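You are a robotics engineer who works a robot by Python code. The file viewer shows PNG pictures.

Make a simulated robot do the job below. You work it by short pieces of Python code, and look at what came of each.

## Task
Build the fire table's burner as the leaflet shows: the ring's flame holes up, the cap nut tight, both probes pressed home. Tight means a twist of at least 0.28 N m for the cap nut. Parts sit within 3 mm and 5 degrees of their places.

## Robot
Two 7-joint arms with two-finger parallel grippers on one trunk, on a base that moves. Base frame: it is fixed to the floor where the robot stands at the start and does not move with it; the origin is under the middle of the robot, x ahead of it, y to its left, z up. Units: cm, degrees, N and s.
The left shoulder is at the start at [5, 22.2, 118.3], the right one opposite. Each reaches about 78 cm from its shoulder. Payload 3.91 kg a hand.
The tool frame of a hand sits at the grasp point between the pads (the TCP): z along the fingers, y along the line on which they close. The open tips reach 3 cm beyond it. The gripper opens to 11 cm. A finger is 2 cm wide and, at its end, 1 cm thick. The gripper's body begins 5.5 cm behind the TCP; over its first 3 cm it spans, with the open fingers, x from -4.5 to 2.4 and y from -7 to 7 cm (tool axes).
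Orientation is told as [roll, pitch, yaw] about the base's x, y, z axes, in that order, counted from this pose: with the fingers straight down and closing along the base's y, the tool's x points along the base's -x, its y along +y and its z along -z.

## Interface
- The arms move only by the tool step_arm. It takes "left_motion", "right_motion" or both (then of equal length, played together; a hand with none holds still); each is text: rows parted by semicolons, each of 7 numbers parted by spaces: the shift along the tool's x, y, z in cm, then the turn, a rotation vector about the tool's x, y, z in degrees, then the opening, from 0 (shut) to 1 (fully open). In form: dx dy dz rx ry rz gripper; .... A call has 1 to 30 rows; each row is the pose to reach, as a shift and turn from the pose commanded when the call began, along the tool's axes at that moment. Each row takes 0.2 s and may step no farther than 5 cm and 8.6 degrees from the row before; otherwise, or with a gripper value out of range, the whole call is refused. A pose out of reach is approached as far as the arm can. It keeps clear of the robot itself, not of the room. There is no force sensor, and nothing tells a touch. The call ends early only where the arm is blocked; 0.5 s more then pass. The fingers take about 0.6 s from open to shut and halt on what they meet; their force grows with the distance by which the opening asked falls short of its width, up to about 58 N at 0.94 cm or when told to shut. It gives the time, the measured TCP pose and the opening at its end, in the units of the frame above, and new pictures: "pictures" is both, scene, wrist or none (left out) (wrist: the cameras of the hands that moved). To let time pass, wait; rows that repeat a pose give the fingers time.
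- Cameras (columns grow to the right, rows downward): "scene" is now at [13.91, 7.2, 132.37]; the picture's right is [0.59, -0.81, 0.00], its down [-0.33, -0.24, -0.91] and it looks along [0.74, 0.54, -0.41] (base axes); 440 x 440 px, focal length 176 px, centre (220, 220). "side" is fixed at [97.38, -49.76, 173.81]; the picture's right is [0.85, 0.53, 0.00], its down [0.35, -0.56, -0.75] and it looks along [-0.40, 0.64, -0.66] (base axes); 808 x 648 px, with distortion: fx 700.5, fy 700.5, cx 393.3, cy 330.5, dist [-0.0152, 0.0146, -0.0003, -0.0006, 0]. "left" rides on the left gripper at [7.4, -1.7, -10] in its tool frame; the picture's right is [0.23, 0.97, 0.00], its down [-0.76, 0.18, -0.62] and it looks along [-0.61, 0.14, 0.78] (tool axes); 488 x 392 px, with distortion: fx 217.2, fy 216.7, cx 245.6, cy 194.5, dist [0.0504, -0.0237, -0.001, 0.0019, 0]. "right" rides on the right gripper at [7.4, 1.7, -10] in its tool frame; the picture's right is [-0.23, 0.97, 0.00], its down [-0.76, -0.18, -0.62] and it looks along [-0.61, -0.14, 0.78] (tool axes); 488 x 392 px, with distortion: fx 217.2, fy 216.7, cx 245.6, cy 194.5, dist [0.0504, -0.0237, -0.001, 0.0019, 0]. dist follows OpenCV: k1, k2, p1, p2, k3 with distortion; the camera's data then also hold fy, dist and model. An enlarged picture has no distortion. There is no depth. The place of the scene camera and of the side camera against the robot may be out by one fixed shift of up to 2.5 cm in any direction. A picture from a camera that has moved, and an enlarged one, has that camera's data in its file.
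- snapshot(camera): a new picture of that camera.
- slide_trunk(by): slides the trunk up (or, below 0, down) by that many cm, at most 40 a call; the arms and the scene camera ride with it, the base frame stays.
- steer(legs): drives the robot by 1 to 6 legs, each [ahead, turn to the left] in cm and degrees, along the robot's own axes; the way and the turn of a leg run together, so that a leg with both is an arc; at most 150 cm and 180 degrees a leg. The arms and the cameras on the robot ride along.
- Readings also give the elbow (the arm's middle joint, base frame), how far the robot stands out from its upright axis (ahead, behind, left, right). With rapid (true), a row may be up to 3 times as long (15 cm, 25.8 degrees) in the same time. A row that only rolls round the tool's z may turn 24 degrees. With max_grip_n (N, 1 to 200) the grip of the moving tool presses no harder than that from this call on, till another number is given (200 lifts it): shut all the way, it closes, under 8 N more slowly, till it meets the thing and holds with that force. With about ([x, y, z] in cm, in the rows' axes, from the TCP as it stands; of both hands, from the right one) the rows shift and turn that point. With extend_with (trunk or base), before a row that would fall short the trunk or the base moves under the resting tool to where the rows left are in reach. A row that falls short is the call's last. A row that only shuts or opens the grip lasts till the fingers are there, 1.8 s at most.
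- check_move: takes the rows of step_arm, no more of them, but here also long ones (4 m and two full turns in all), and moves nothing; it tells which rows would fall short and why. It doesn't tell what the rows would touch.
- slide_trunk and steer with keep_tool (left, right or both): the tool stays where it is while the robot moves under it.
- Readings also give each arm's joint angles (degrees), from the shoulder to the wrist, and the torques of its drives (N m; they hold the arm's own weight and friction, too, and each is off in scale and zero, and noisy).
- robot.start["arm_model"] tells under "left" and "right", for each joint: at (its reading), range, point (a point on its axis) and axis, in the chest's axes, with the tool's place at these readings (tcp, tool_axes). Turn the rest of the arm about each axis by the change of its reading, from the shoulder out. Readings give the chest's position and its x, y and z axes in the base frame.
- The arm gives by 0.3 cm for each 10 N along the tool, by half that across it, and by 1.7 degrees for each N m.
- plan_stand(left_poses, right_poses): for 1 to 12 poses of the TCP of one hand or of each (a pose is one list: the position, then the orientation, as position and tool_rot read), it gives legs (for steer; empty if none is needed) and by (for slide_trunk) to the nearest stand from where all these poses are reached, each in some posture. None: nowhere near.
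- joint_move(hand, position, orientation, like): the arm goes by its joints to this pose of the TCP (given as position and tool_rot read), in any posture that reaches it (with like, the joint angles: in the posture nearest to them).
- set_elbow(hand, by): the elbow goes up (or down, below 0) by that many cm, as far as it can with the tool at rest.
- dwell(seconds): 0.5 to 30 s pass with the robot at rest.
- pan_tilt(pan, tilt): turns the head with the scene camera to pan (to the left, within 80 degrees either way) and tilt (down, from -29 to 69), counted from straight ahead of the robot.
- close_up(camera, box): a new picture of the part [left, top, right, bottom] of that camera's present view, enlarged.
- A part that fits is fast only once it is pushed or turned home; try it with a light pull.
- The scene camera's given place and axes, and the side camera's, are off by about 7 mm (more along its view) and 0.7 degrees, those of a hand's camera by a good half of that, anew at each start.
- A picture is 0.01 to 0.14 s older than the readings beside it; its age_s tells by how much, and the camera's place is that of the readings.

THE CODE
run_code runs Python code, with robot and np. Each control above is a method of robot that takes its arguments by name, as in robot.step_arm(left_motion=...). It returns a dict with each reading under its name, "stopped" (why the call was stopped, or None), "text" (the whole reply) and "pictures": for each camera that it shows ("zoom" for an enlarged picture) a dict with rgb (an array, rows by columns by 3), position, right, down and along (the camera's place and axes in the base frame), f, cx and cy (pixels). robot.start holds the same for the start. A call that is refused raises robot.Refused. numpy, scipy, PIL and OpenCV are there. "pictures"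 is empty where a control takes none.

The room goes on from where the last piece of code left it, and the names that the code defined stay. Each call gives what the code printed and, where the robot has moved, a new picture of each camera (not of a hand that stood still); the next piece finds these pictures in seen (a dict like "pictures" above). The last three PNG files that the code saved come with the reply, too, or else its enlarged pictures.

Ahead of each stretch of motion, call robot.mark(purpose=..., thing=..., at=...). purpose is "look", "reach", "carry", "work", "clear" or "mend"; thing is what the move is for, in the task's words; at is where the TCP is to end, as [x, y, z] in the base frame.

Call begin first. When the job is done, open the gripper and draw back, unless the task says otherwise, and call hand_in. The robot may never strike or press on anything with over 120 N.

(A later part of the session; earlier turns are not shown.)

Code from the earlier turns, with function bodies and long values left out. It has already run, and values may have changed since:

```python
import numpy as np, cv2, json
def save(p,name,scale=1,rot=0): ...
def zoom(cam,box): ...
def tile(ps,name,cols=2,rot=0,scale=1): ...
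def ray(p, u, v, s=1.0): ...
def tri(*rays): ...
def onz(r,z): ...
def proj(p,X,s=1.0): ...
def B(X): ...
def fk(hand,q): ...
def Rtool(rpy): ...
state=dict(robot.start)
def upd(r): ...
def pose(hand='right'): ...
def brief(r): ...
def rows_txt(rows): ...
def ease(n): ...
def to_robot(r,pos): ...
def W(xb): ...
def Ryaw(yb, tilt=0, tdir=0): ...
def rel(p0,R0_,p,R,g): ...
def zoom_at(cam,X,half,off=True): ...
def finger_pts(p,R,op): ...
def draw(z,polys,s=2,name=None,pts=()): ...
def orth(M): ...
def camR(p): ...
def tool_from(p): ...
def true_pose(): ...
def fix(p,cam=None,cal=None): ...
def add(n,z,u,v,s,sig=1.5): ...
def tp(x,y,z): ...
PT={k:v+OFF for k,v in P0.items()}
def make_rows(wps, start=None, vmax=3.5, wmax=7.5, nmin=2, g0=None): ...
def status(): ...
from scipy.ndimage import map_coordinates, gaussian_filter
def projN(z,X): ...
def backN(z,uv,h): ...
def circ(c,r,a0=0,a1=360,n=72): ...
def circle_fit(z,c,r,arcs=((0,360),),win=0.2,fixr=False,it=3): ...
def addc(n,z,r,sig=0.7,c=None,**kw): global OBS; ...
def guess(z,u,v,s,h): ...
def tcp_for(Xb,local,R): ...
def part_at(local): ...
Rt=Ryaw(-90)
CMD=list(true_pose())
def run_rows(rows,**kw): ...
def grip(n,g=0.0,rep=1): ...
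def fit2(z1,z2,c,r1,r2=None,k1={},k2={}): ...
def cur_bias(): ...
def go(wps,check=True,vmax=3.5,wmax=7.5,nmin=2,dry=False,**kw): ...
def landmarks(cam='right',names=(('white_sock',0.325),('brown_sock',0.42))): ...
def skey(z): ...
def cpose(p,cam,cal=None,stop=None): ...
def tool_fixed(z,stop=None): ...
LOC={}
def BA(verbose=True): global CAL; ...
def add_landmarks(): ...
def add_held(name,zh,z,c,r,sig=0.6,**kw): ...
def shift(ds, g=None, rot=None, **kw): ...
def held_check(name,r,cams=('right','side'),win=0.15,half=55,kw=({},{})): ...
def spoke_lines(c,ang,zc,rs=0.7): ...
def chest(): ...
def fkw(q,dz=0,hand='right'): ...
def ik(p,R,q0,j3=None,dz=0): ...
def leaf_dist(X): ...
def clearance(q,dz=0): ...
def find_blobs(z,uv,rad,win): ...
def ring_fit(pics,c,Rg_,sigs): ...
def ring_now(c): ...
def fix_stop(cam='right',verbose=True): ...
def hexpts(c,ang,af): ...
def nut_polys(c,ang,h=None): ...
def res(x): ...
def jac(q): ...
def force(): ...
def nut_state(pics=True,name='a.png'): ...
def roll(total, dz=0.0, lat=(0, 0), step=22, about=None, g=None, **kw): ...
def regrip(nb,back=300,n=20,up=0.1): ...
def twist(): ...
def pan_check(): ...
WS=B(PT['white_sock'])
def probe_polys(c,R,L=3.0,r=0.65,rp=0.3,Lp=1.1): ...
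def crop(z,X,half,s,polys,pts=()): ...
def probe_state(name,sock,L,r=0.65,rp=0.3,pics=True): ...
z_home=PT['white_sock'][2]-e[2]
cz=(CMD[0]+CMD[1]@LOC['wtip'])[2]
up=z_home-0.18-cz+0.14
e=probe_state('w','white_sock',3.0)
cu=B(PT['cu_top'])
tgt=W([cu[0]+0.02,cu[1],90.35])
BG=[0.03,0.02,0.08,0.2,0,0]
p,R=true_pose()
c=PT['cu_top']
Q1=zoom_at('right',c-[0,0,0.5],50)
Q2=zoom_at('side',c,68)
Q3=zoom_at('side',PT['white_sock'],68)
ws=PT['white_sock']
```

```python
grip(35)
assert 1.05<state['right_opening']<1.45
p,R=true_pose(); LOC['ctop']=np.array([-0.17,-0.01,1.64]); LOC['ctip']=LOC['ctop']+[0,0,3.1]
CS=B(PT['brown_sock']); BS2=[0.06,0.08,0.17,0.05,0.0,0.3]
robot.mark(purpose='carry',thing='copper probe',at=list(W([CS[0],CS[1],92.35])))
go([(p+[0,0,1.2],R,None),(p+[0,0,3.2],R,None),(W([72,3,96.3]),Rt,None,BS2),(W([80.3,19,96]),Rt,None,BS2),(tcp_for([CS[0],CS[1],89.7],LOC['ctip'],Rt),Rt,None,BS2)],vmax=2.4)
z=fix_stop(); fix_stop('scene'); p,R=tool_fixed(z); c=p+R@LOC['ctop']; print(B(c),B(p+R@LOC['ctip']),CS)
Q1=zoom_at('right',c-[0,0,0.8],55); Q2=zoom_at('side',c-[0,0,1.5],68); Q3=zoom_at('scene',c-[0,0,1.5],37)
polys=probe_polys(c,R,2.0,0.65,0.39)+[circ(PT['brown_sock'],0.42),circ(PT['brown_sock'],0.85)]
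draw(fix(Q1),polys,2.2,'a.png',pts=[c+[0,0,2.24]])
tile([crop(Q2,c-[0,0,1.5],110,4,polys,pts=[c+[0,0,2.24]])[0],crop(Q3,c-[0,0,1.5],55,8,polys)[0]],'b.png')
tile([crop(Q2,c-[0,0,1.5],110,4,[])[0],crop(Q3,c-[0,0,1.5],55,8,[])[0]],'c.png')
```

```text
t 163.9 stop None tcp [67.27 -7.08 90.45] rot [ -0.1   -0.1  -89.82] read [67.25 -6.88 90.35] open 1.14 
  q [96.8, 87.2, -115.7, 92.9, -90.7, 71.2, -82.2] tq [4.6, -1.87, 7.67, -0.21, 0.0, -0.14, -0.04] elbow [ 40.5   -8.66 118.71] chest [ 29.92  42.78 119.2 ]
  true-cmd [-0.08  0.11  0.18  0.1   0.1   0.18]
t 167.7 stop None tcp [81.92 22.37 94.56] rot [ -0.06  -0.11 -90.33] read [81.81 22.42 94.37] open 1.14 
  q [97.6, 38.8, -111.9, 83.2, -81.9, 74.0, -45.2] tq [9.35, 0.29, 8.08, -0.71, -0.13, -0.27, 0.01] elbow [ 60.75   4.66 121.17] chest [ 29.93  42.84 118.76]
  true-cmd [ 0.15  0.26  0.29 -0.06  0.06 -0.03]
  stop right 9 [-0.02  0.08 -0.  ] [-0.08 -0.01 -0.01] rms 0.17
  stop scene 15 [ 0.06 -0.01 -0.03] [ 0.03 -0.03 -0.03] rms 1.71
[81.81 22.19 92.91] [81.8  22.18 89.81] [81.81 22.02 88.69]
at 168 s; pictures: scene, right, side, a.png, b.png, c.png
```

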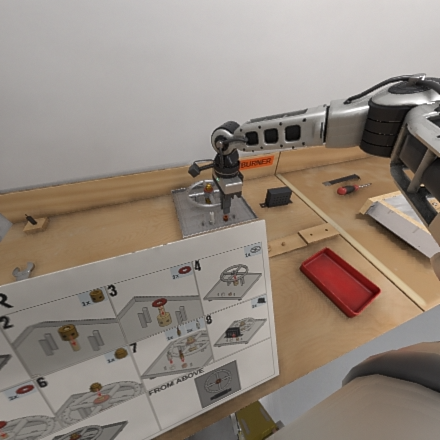

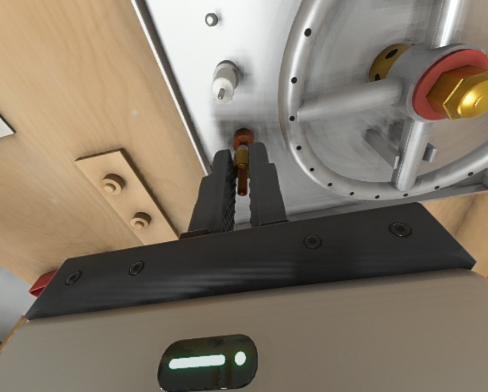

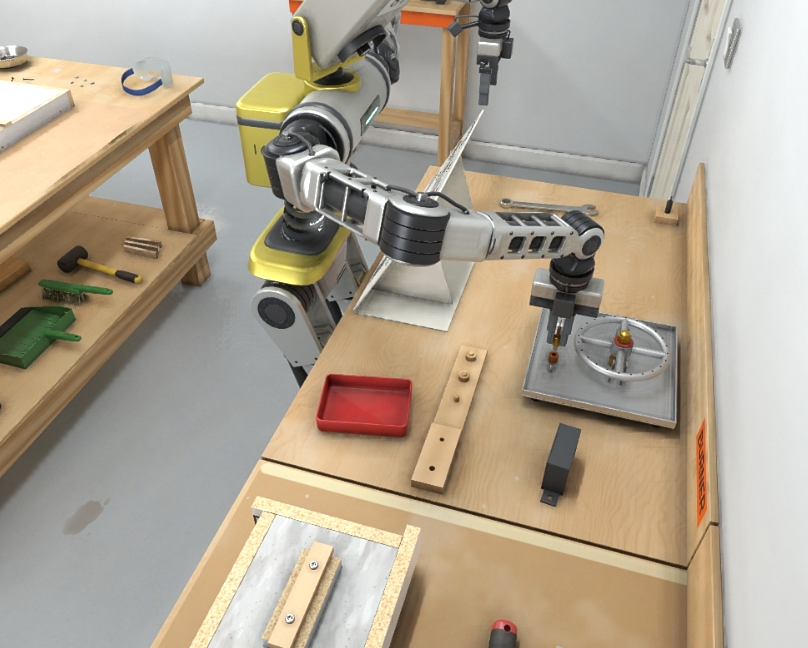

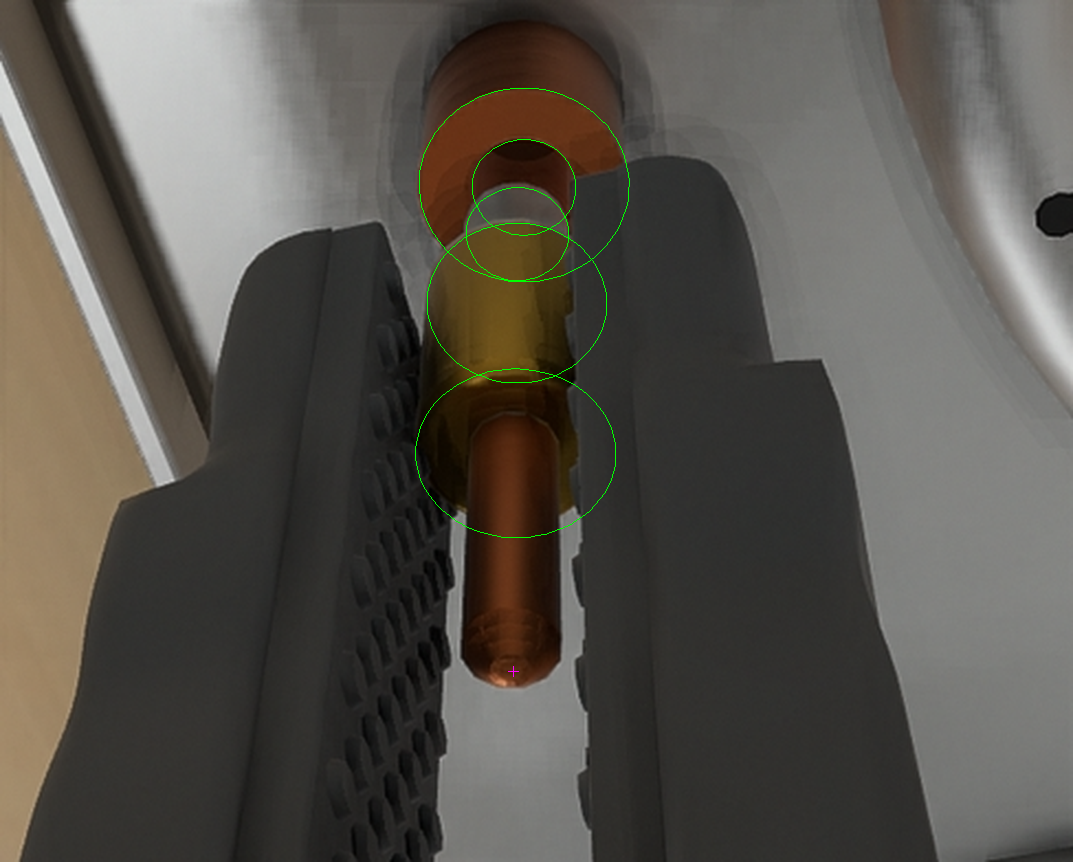

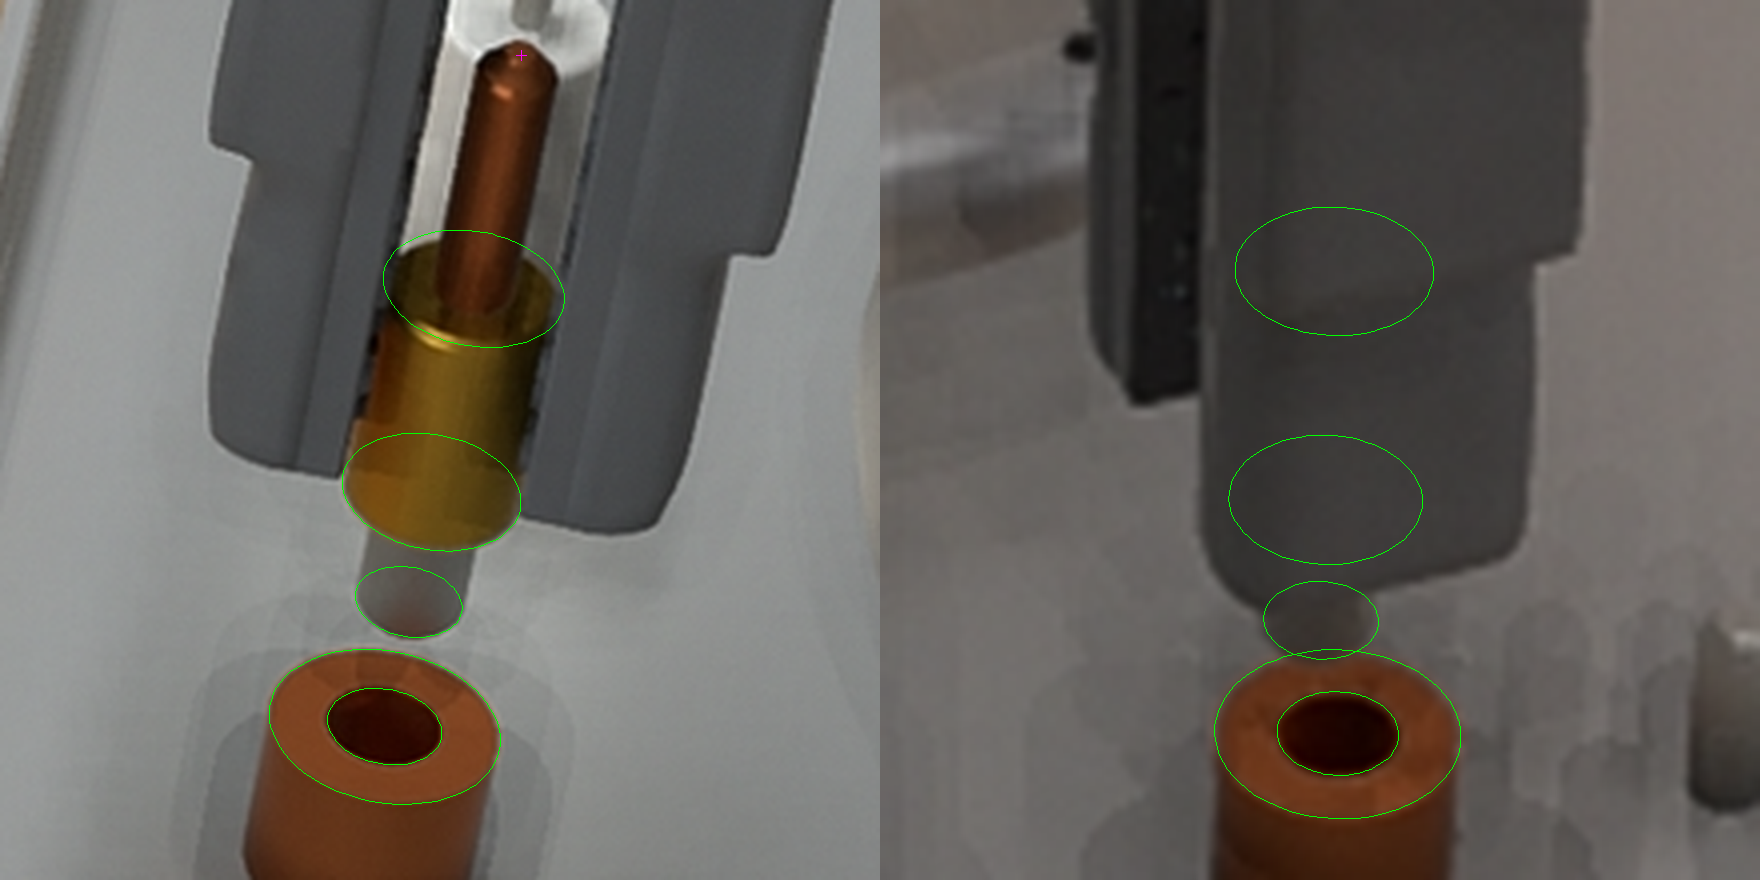

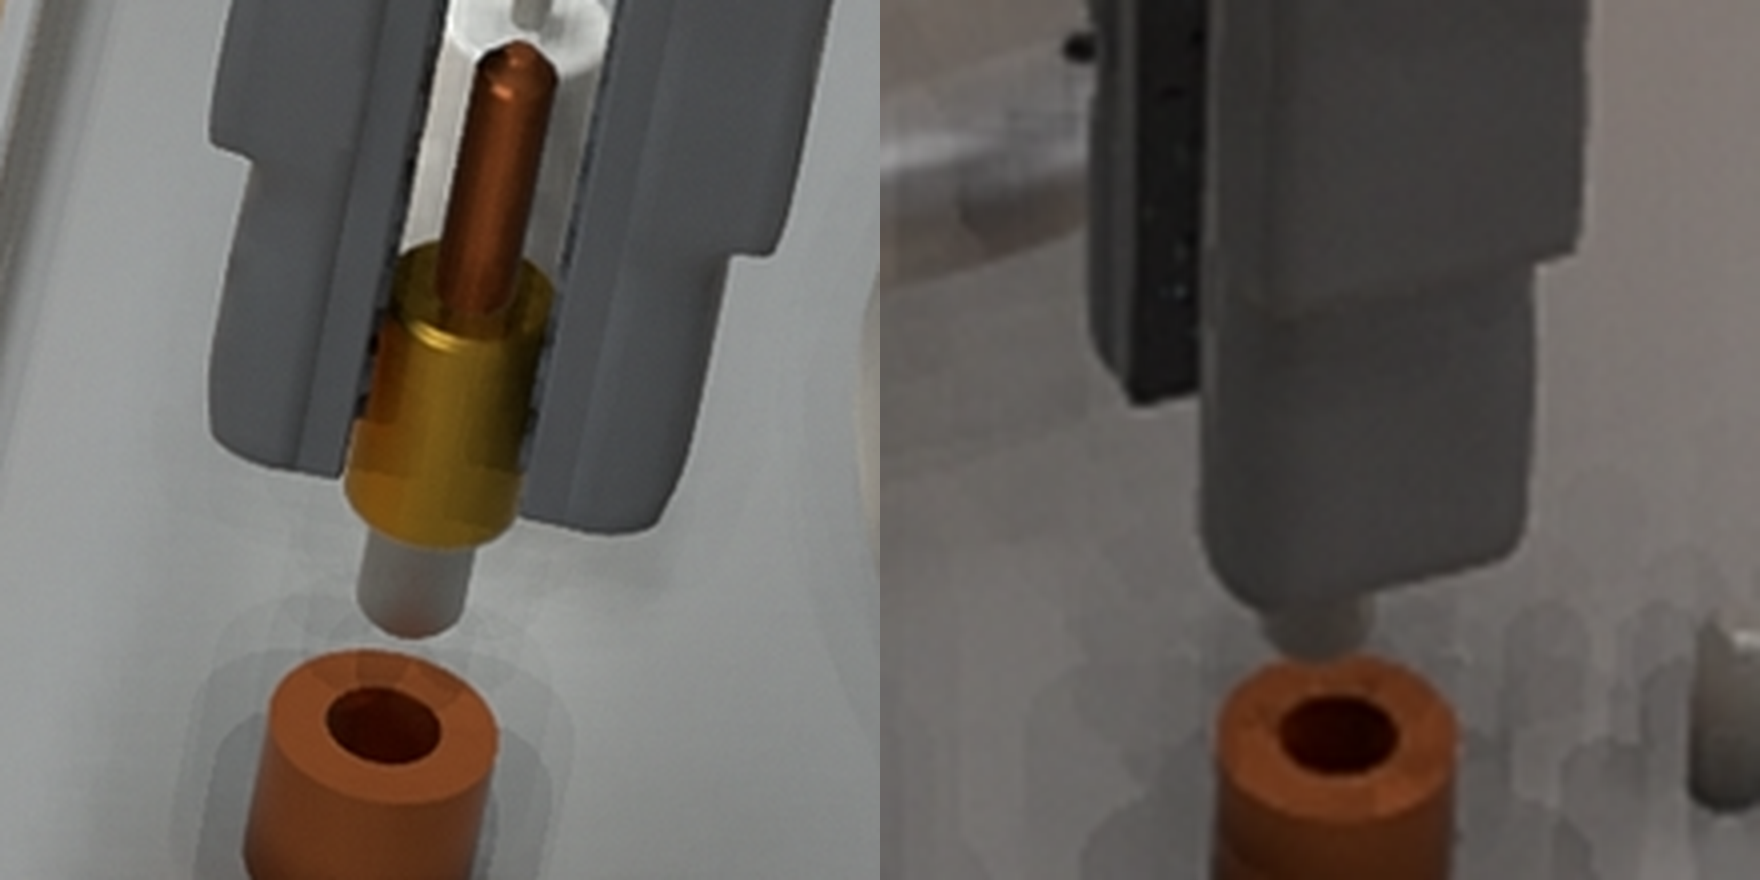

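```python
LOC['ctip']=LOC['ctop']+[0.02,0,3.1]
e=probe_state('c','brown_sock',2.0,rp=0.39,pics=False)
d=e[2]+0.25; ey=e[1]*0.8
shift([[e[0]*.7,ey*.7,d*0.35],[e[0],ey,d*0.8],[e[0],ey,d]])
e=probe_state('c','brown_sock',2.0,rp=0.39); TQ0=np.array([9.4,0,8.05,-0.7,-0.06,-0.24,0]); force()
```

```text
tip [81.81 22.2  89.81] err [ 0.01 -0.18 -1.12] cmd tip z 89.53
t 168.6 stop None tcp [81.89 22.2  93.59] rot [  0.07  -0.13 -90.35] read [81.78 22.12 93.45] open 1.14 
  q [96.5, 38.9, -112.1, 82.9, -82.5, 73.0, -45.5] tq [9.93, -0.03, 7.55, -0.6, 0.04, -0.15, -0.08] elbow [ 60.43   4.55 120.9 ] chest [ 29.92  42.84 118.76]
  true-cmd [ 0.12  0.24  0.19 -0.08 -0.07 -0.05]
  tip [81.78 21.96 88.83] err [ 0.04  0.05 -0.14] cmd tip z 88.66
  force on part (bench) [-0.7 -0.   0.2] twist -0.07
at 169 s; pictures: scene, right, side, a.png
```

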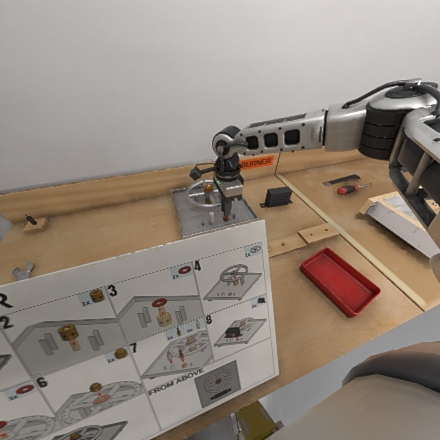

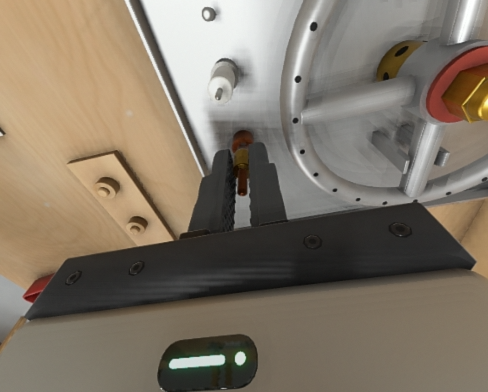

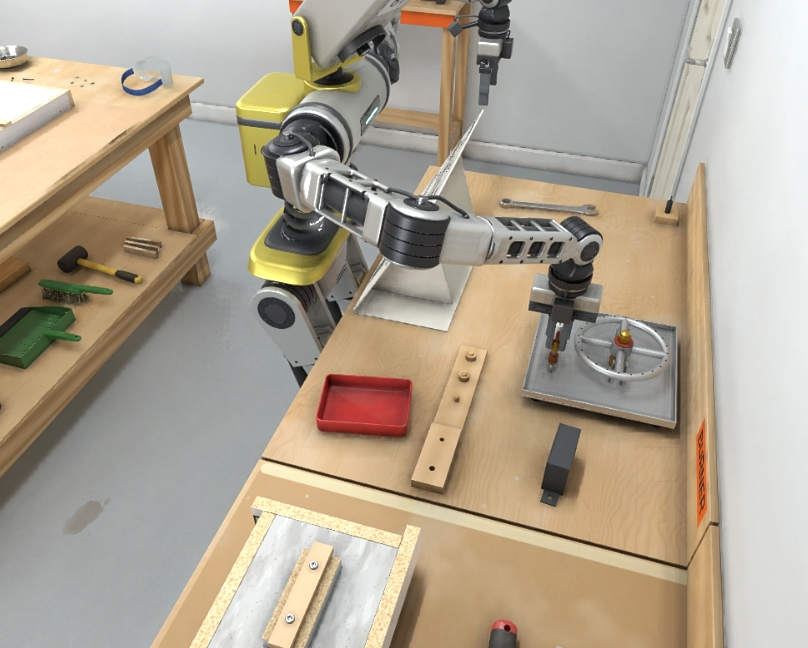

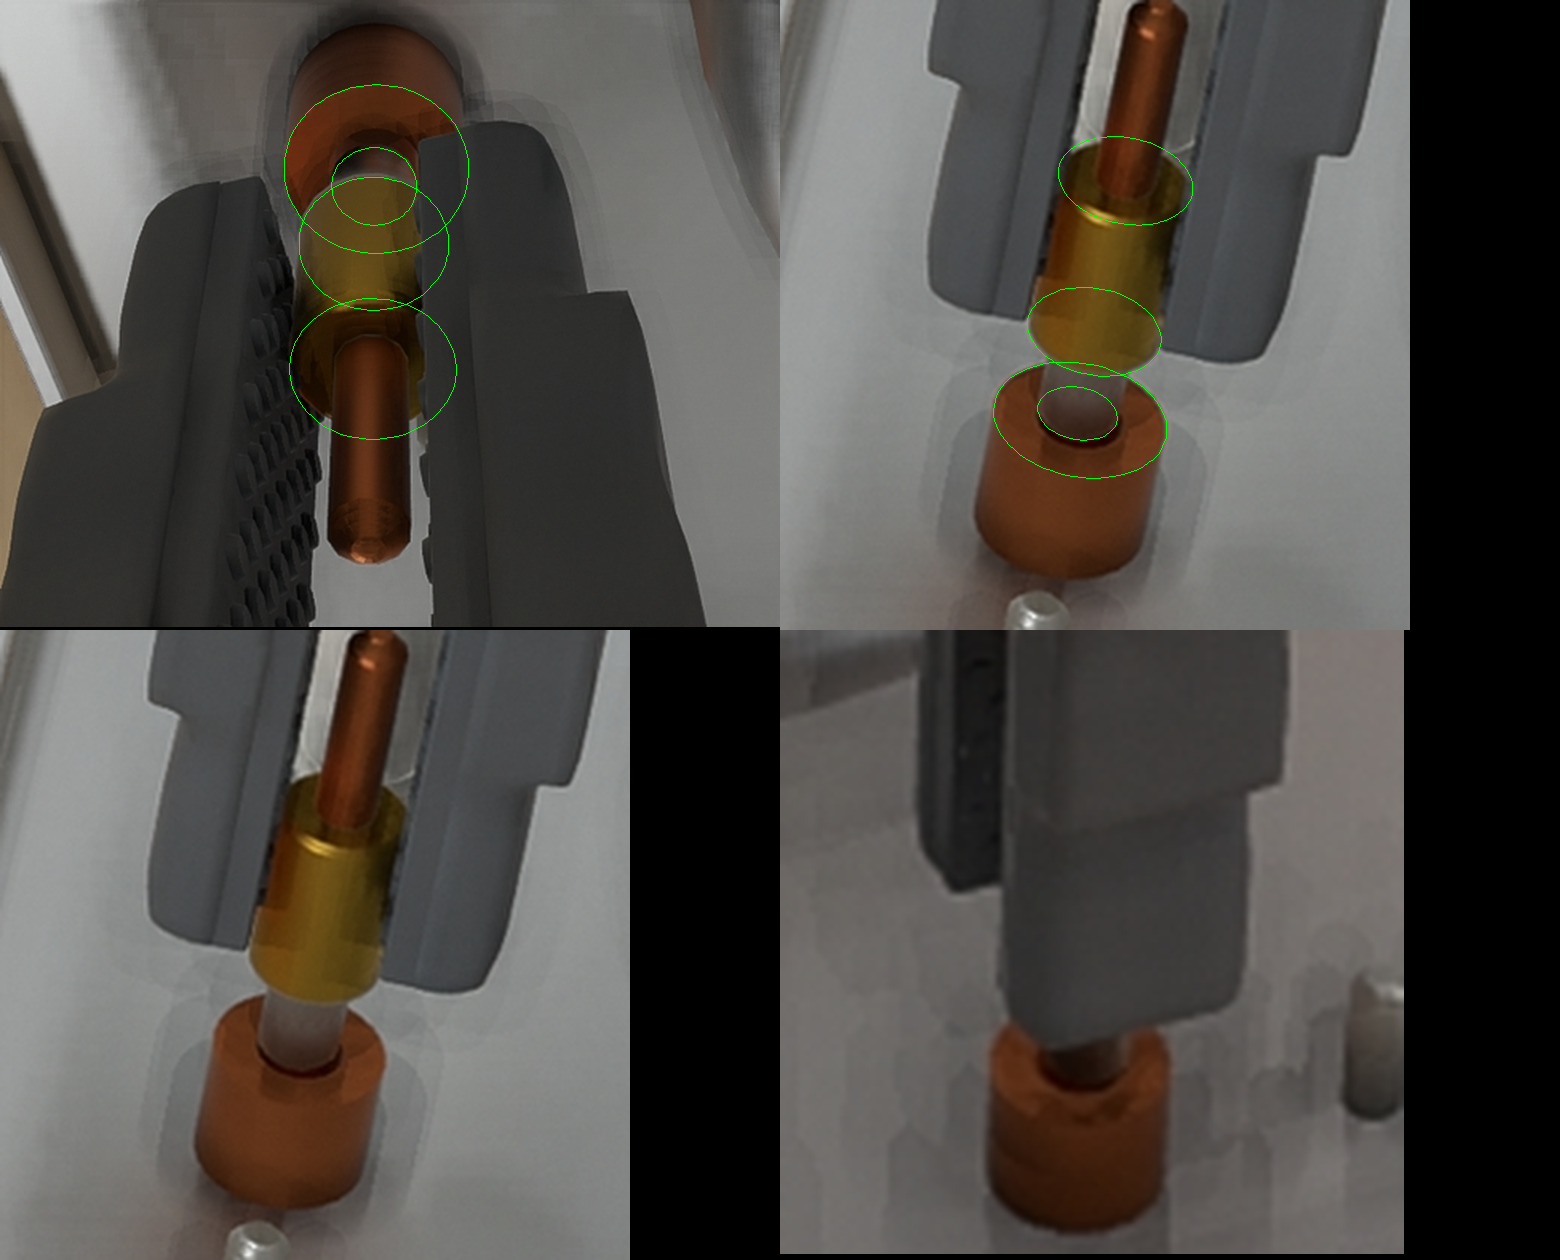

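```python
dx,dy=0.025,0.045
shift([[dx,dy,-0.06],[dx,dy,-0.3],[dx,dy,-0.6]])
e=probe_state('c','brown_sock',2.0,rp=0.39,pics=False); f=force()
if e[2]>0.35 and f[2]>-4:
    robot.mark(purpose='work',thing='copper probe',at=list(W([CS[0],CS[1],92.35])))
    d=1.12-e[2]+0.8
    shift([[0,0,-d*s] for s in (0.2,0.42,0.62,0.82,1.0)])
    e=probe_state('c','brown_sock',2.0,rp=0.39); force()
```

```text
t 169.5 stop None tcp [81.96 22.07 93.03] rot [ -0.12  -0.09 -90.27] read [81.82 22.25 92.86] open 1.14 
  q [95.9, 38.7, -112.3, 82.6, -82.8, 72.4, -45.5] tq [9.71, -0.6, 7.48, -0.67, -0.25, -0.21, -0.01] elbow [ 60.6    4.48 120.41] chest [ 29.92  42.84 118.76]
  true-cmd [ 0.16  0.07  0.22 -0.04  0.12  0.02]
  tip [81.81 21.98 88.32] err [-0.    0.04  0.38] cmd tip z 88.06
  force on part (bench) [ 0.5 -0.7 -0.6] twist -0.03
t 170.9 stop None tcp [81.86 22.19 92.37] rot [  0.14  -0.11 -90.35] read [81.82 22.21 92.36] open 1.14 
  q [94.8, 38.4, -112.3, 81.9, -83.3, 71.6, -45.6] tq [4.15, -2.64, 2.91, -0.64, -0.31, -1.18, -0.02] elbow [ 60.52   4.75 120.39] chest [ 29.83  42.82 118.71]
  true-cmd [ 0.07  0.19  1.11 -0.06 -0.14 -0.05]
  tip [81.82 22.01 87.64] err [-0.01  0.01  1.05] cmd tip z 86.52
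  force on part (bench) [  4.6   2.3 -17.9] twist -0.02
at 171 s; pictures: scene, right, side, a.png
```

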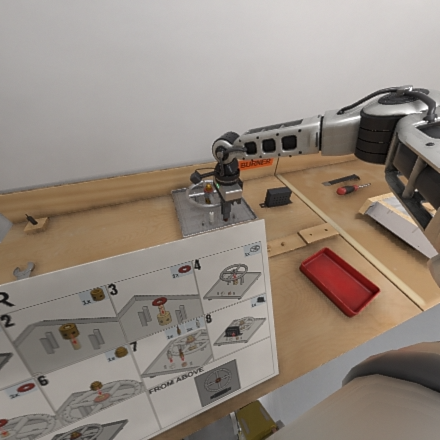

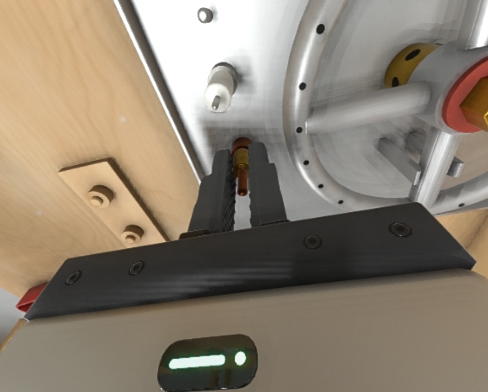

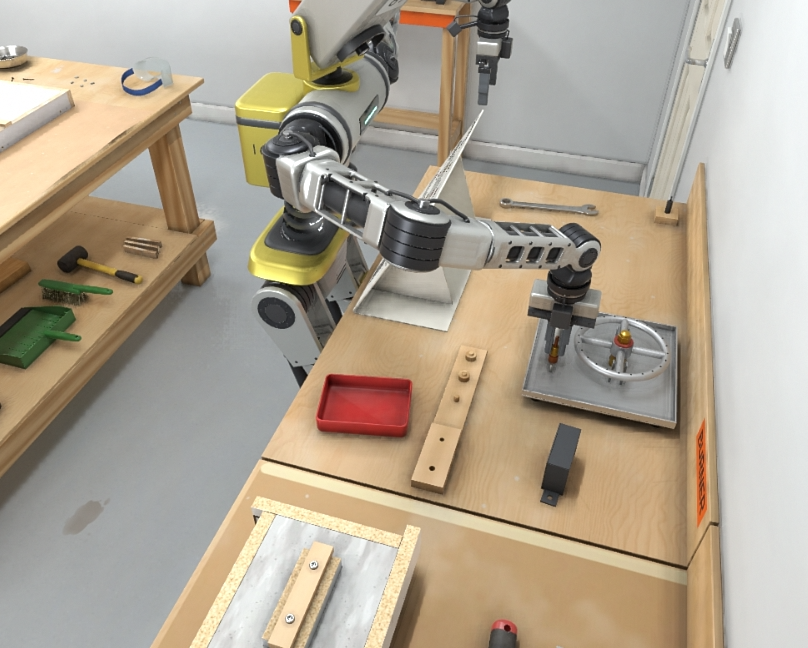

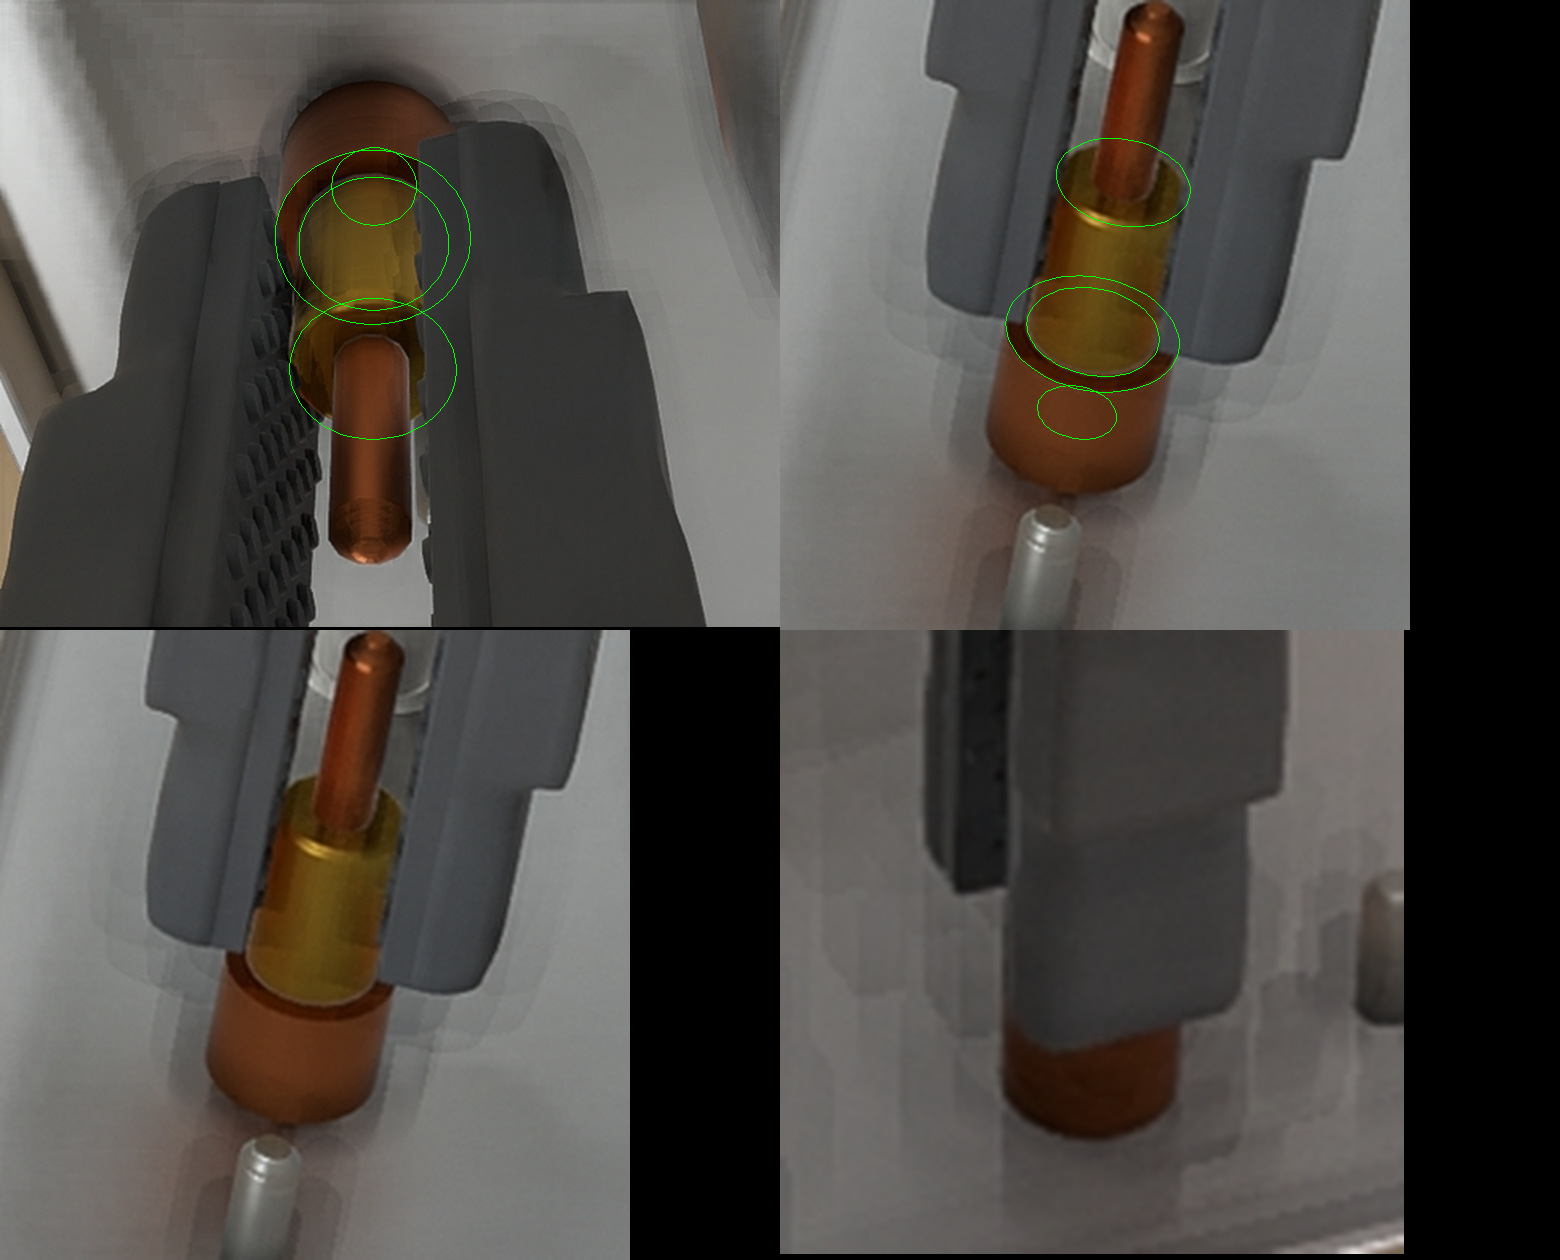

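```python
shift([[-0.02,-0.01,-0.25],[-0.04,-0.02,-0.5]])
e=probe_state('c','brown_sock',2.0,rp=0.39); force()
```

```text
t 171.7 stop None tcp [81.85 22.36 92.17] rot [  0.12  -0.12 -90.57] read [81.95 22.31 92.03] open 1.15 
  q [94.5, 38.2, -112.3, 81.7, -83.5, 71.4, -45.5] tq [3.49, -3.04, 2.01, -0.87, -0.31, -1.21, -0.05] elbow [ 60.82   4.76 120.09] chest [ 29.79  42.84 118.7 ]
  true-cmd [ 0.09  0.38  1.41 -0.07 -0.11 -0.27]
  tip [81.81 22.05 87.4 ] err [-0.   -0.04  1.29] cmd tip z 86.02
  force on part (bench) [  4.8   2.2 -20.2] twist -0.04
at 172 s; pictures: scene, side, a.png
```

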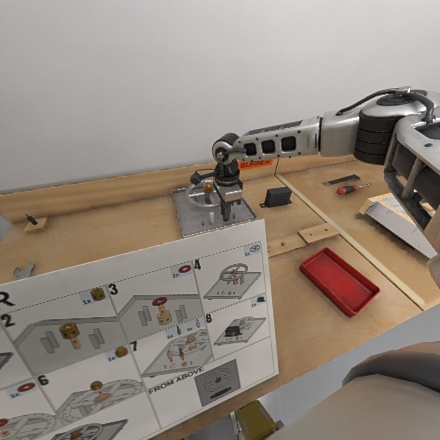

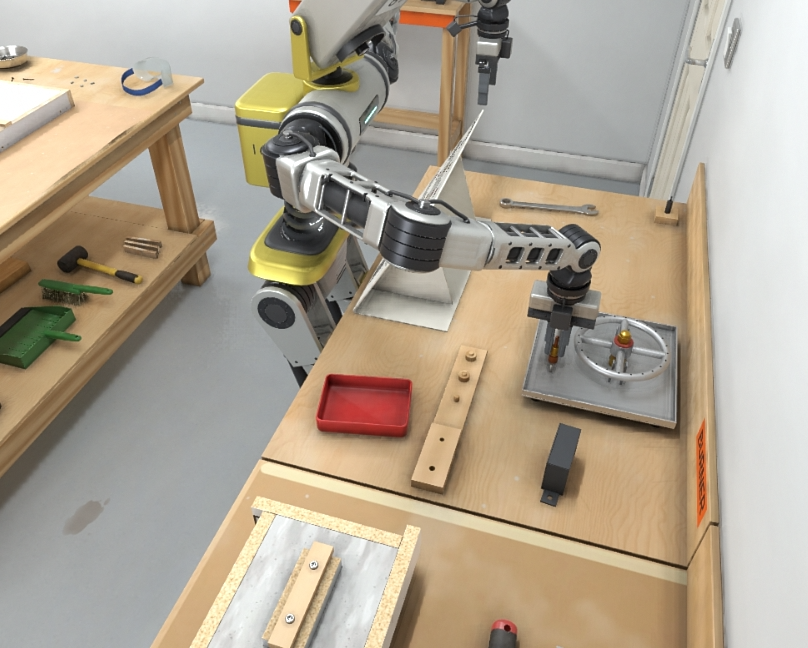

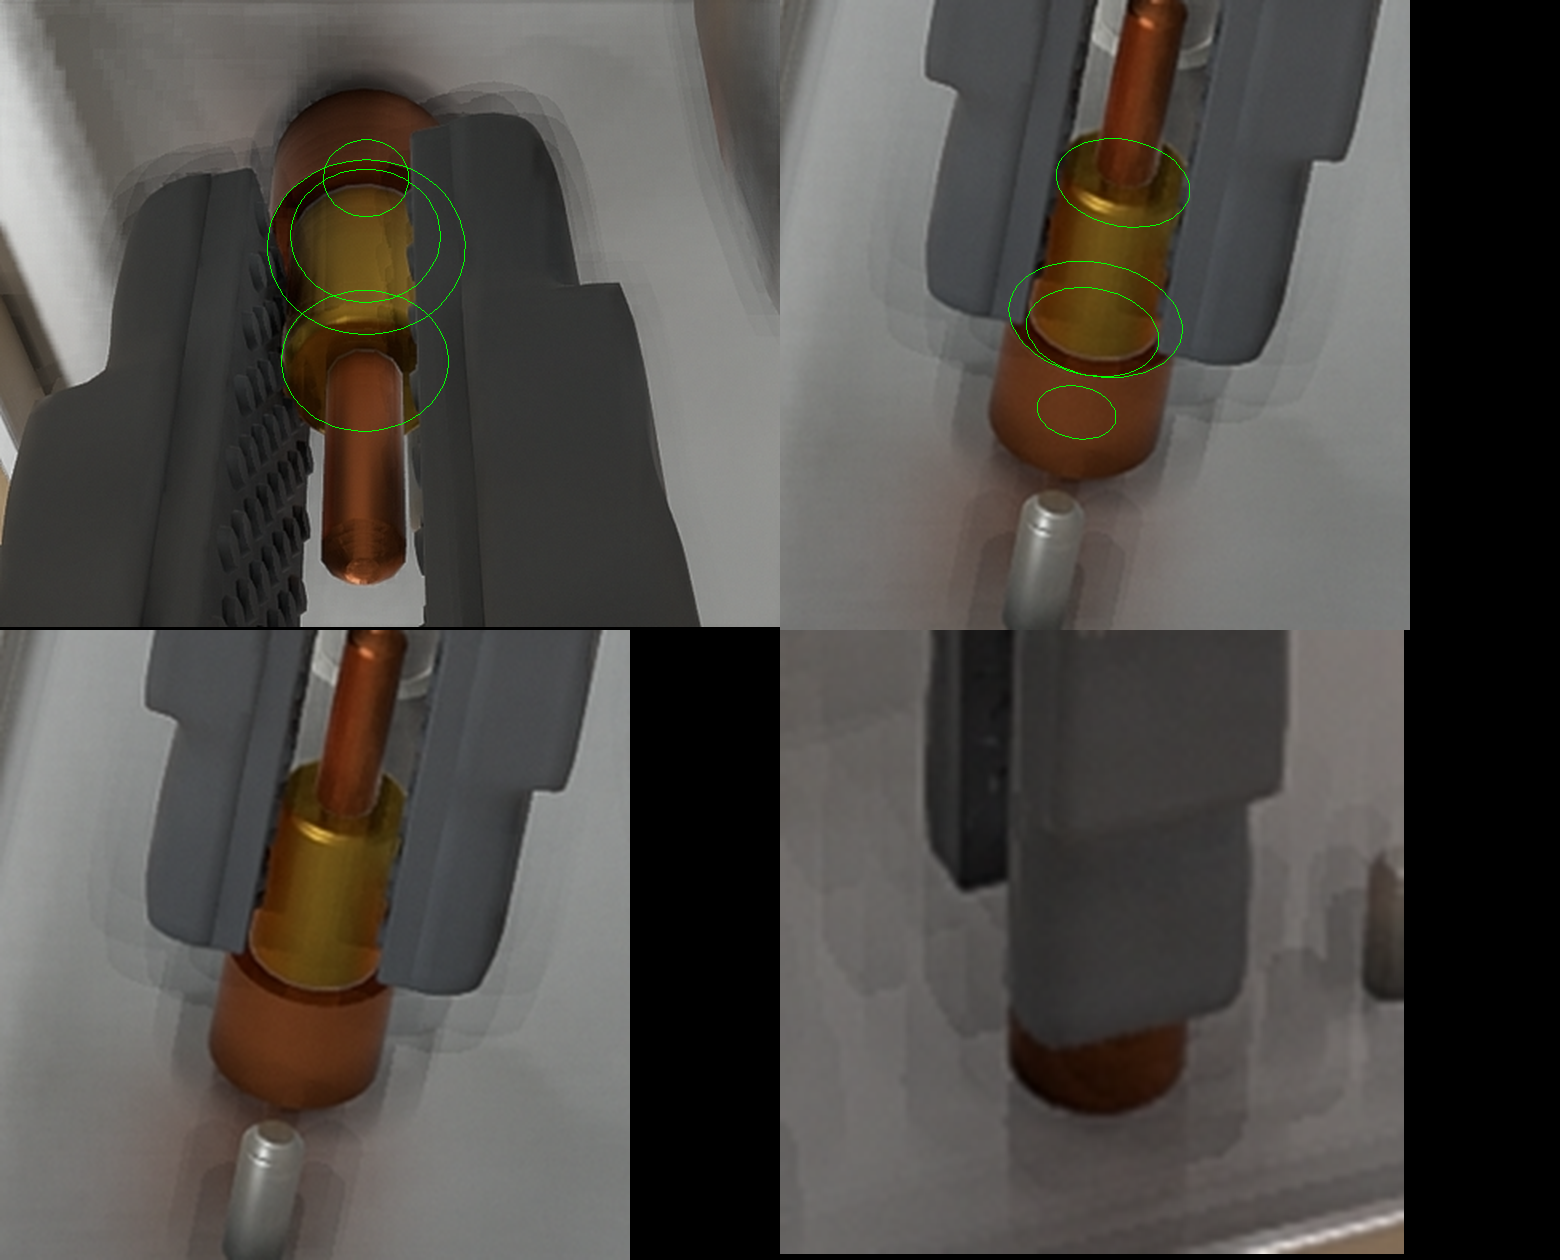

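```python
fix_stop()
bs=PT['brown_sock']; a=zoom_at('right',bs+[0,0,0.3],41); b=zoom_at('side',bs,68); a2=zoom_at('right',PT['white_sock']+[0,0,1.5],41)
def edge_r(z,c,arc,r0=0.5,r1=1.0):
    zf=fix(z); img=gaussian_filter(z['rgb'].astype(float),(0.6,0.6,0)); rs=np.arange(r0,r1,0.005); prof=0
    for t in np.radians(np.arange(arc[0],arc[1],2.)+14.3):
        uv=projN(zf,c+np.outer(rs,[np.cos(t),np.sin(t),0])); prof=prof+np.stack([map_coordinates(img[...,j],[uv[:,1]-0.5,uv[:,0]-0.5],order=1) for j in range(3)],1)
    g=np.linalg.norm(np.gradient(prof,axis=0),axis=1); from scipy.signal import find_peaks
    pk,_=find_peaks(g,height=g.max()*0.25); return [(round(float(rs[i]),3),round(float(g[i]/g.max()),2)) for i in pk]
print('cu hand',edge_r(a,bs,(75,120))); print('cu side',edge_r(b,bs,(240,290)))
print('white side (earlier)',edge_r(Q3 if Q3['cam']=='side' else b,PT['white_sock'],(240,290)))
tile([crop(a,bs+W([0,0.6,0]),75,5,[circ(bs,0.65),circ(bs,0.85)])[0],crop(b,bs,50,7.5,[circ(bs,0.65),circ(bs,0.85)])[0],crop(a2,PT['white_sock']+[0,0,1.5],150,2.5,[circ(PT['white_sock'],0.65),circ(PT['white_sock'],0.85)],pts=[PT['white_sock']+[0,0,4.25]])[0],crop(b,bs+[0,0,2.6],90,4,[circ(bs+[0,0,2],0.65)],pts=[bs+[0,0,4.25]])[0]],'a.png')
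```

```text
stop right 6 [-0.03  0.03  0.11] [-0.04 -0.13 -0.04] rms 0.3
cu hand [(0.605, 0.3), (0.635, 1.0), (0.85, 0.82)]
cu side [(0.625, 1.0), (0.845, 0.73)]
white side (earlier) [(0.53, 0.25), (0.65, 0.52), (0.68, 0.79), (0.71, 1.0), (0.725, 0.93), (0.745, 0.82), (0.8, 0.64), (0.83, 0.27), (0.87, 0.49), (0.96, 0.31)]
at 172 s; pictures: a.png
```

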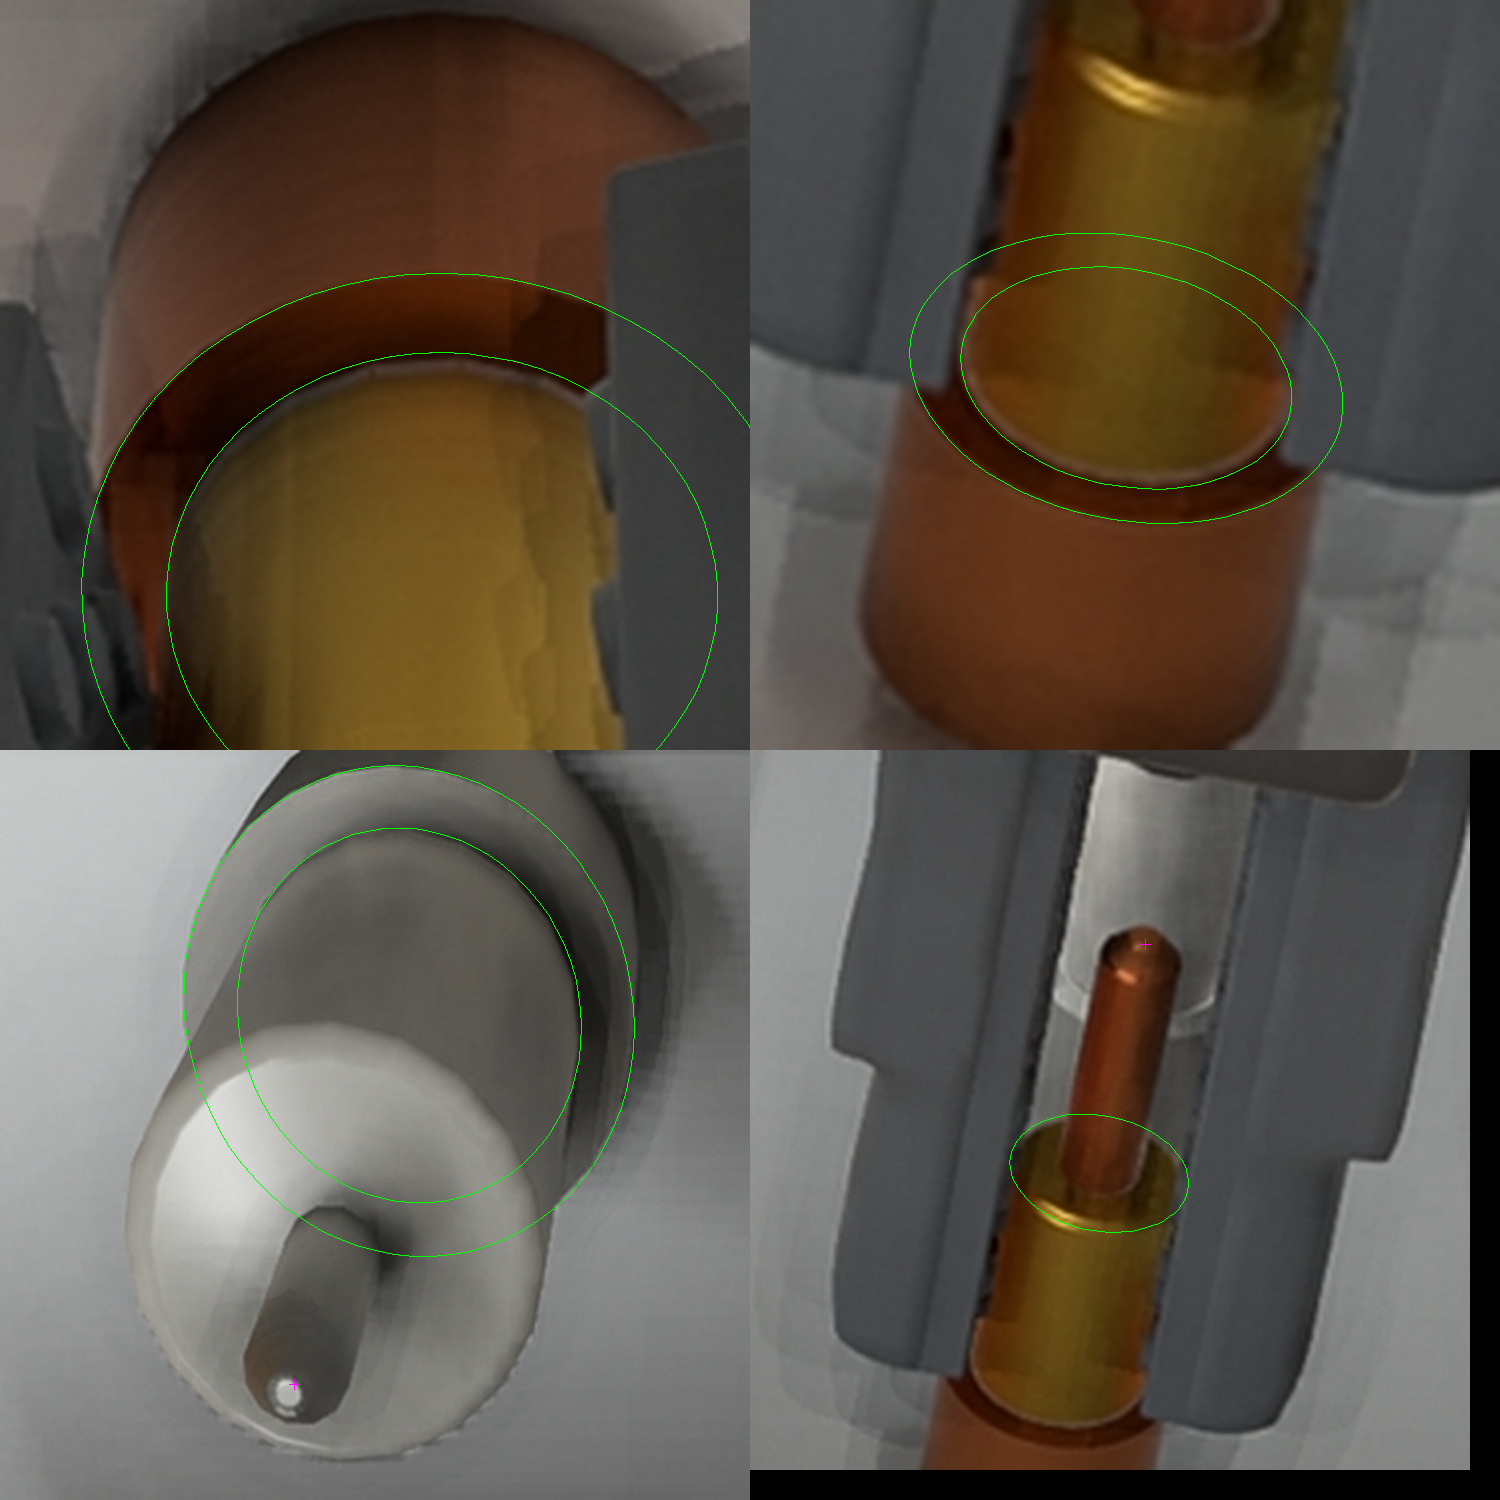

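```python
shift([[0.02,0.03,0.8],[0.03,0.05,1.42]])
e=probe_state('c','brown_sock',2.0,rp=0.39,pics=False); force()
a=zoom_at('right',bs+[0,0,0.3],41); b=zoom_at('side',bs,68)
print('cu hand',edge_r(a,bs,(75,120))); print('cu side',edge_r(b,bs,(240,290)))
U1=zoom_at('side',W([85.5,-0.5,88]),68); U2=zoom_at('scene',W([85.5,-0.5,88]),37)
save(U1,'a.png',1.6); save(U2,'b.png',2.4)
for k in ('guard_holeR','guard_TFR','guard_TBR','guard_TFL','pinL_top','pinR_top'): print(k,B(PT[k]))
```

```text
t 172.4 stop None tcp [81.92 22.13 92.11] rot [ -0.01  -0.18 -90.37] read [81.95 22.31 92.02] open 1.15 
  q [94.8, 38.6, -112.2, 82.4, -83.6, 71.6, -45.2] tq [11.69, 0.81, 9.79, -0.53, 0.09, 0.04, -0.07] elbow [ 60.95   4.49 119.96] chest [ 29.9   42.92 118.68]
  true-cmd [ 0.14  0.1  -0.06 -0.13  0.01 -0.07]
  tip [81.81 22.04 87.38] err [ 0.01 -0.03  1.31] cmd tip z 87.44
  force on part (bench) [-1.7 -0.4  6.6] twist -0.06
cu hand [(0.595, 0.3), (0.63, 1.0), (0.845, 0.83)]
cu side [(0.625, 1.0), (0.845, 0.72)]
guard_holeR [85.43 -6.05 85.29]
guard_TFR [84.07 -4.71 91.33]
guard_TBR [87.2  -4.98 91.37]
guard_TFL [84.78  3.6  91.32]
pinL_top [81.78 29.8  88.86]
pinR_top [81.76 19.04 88.83]
at 172 s; pictures: scene, side, a.png, b.png
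```

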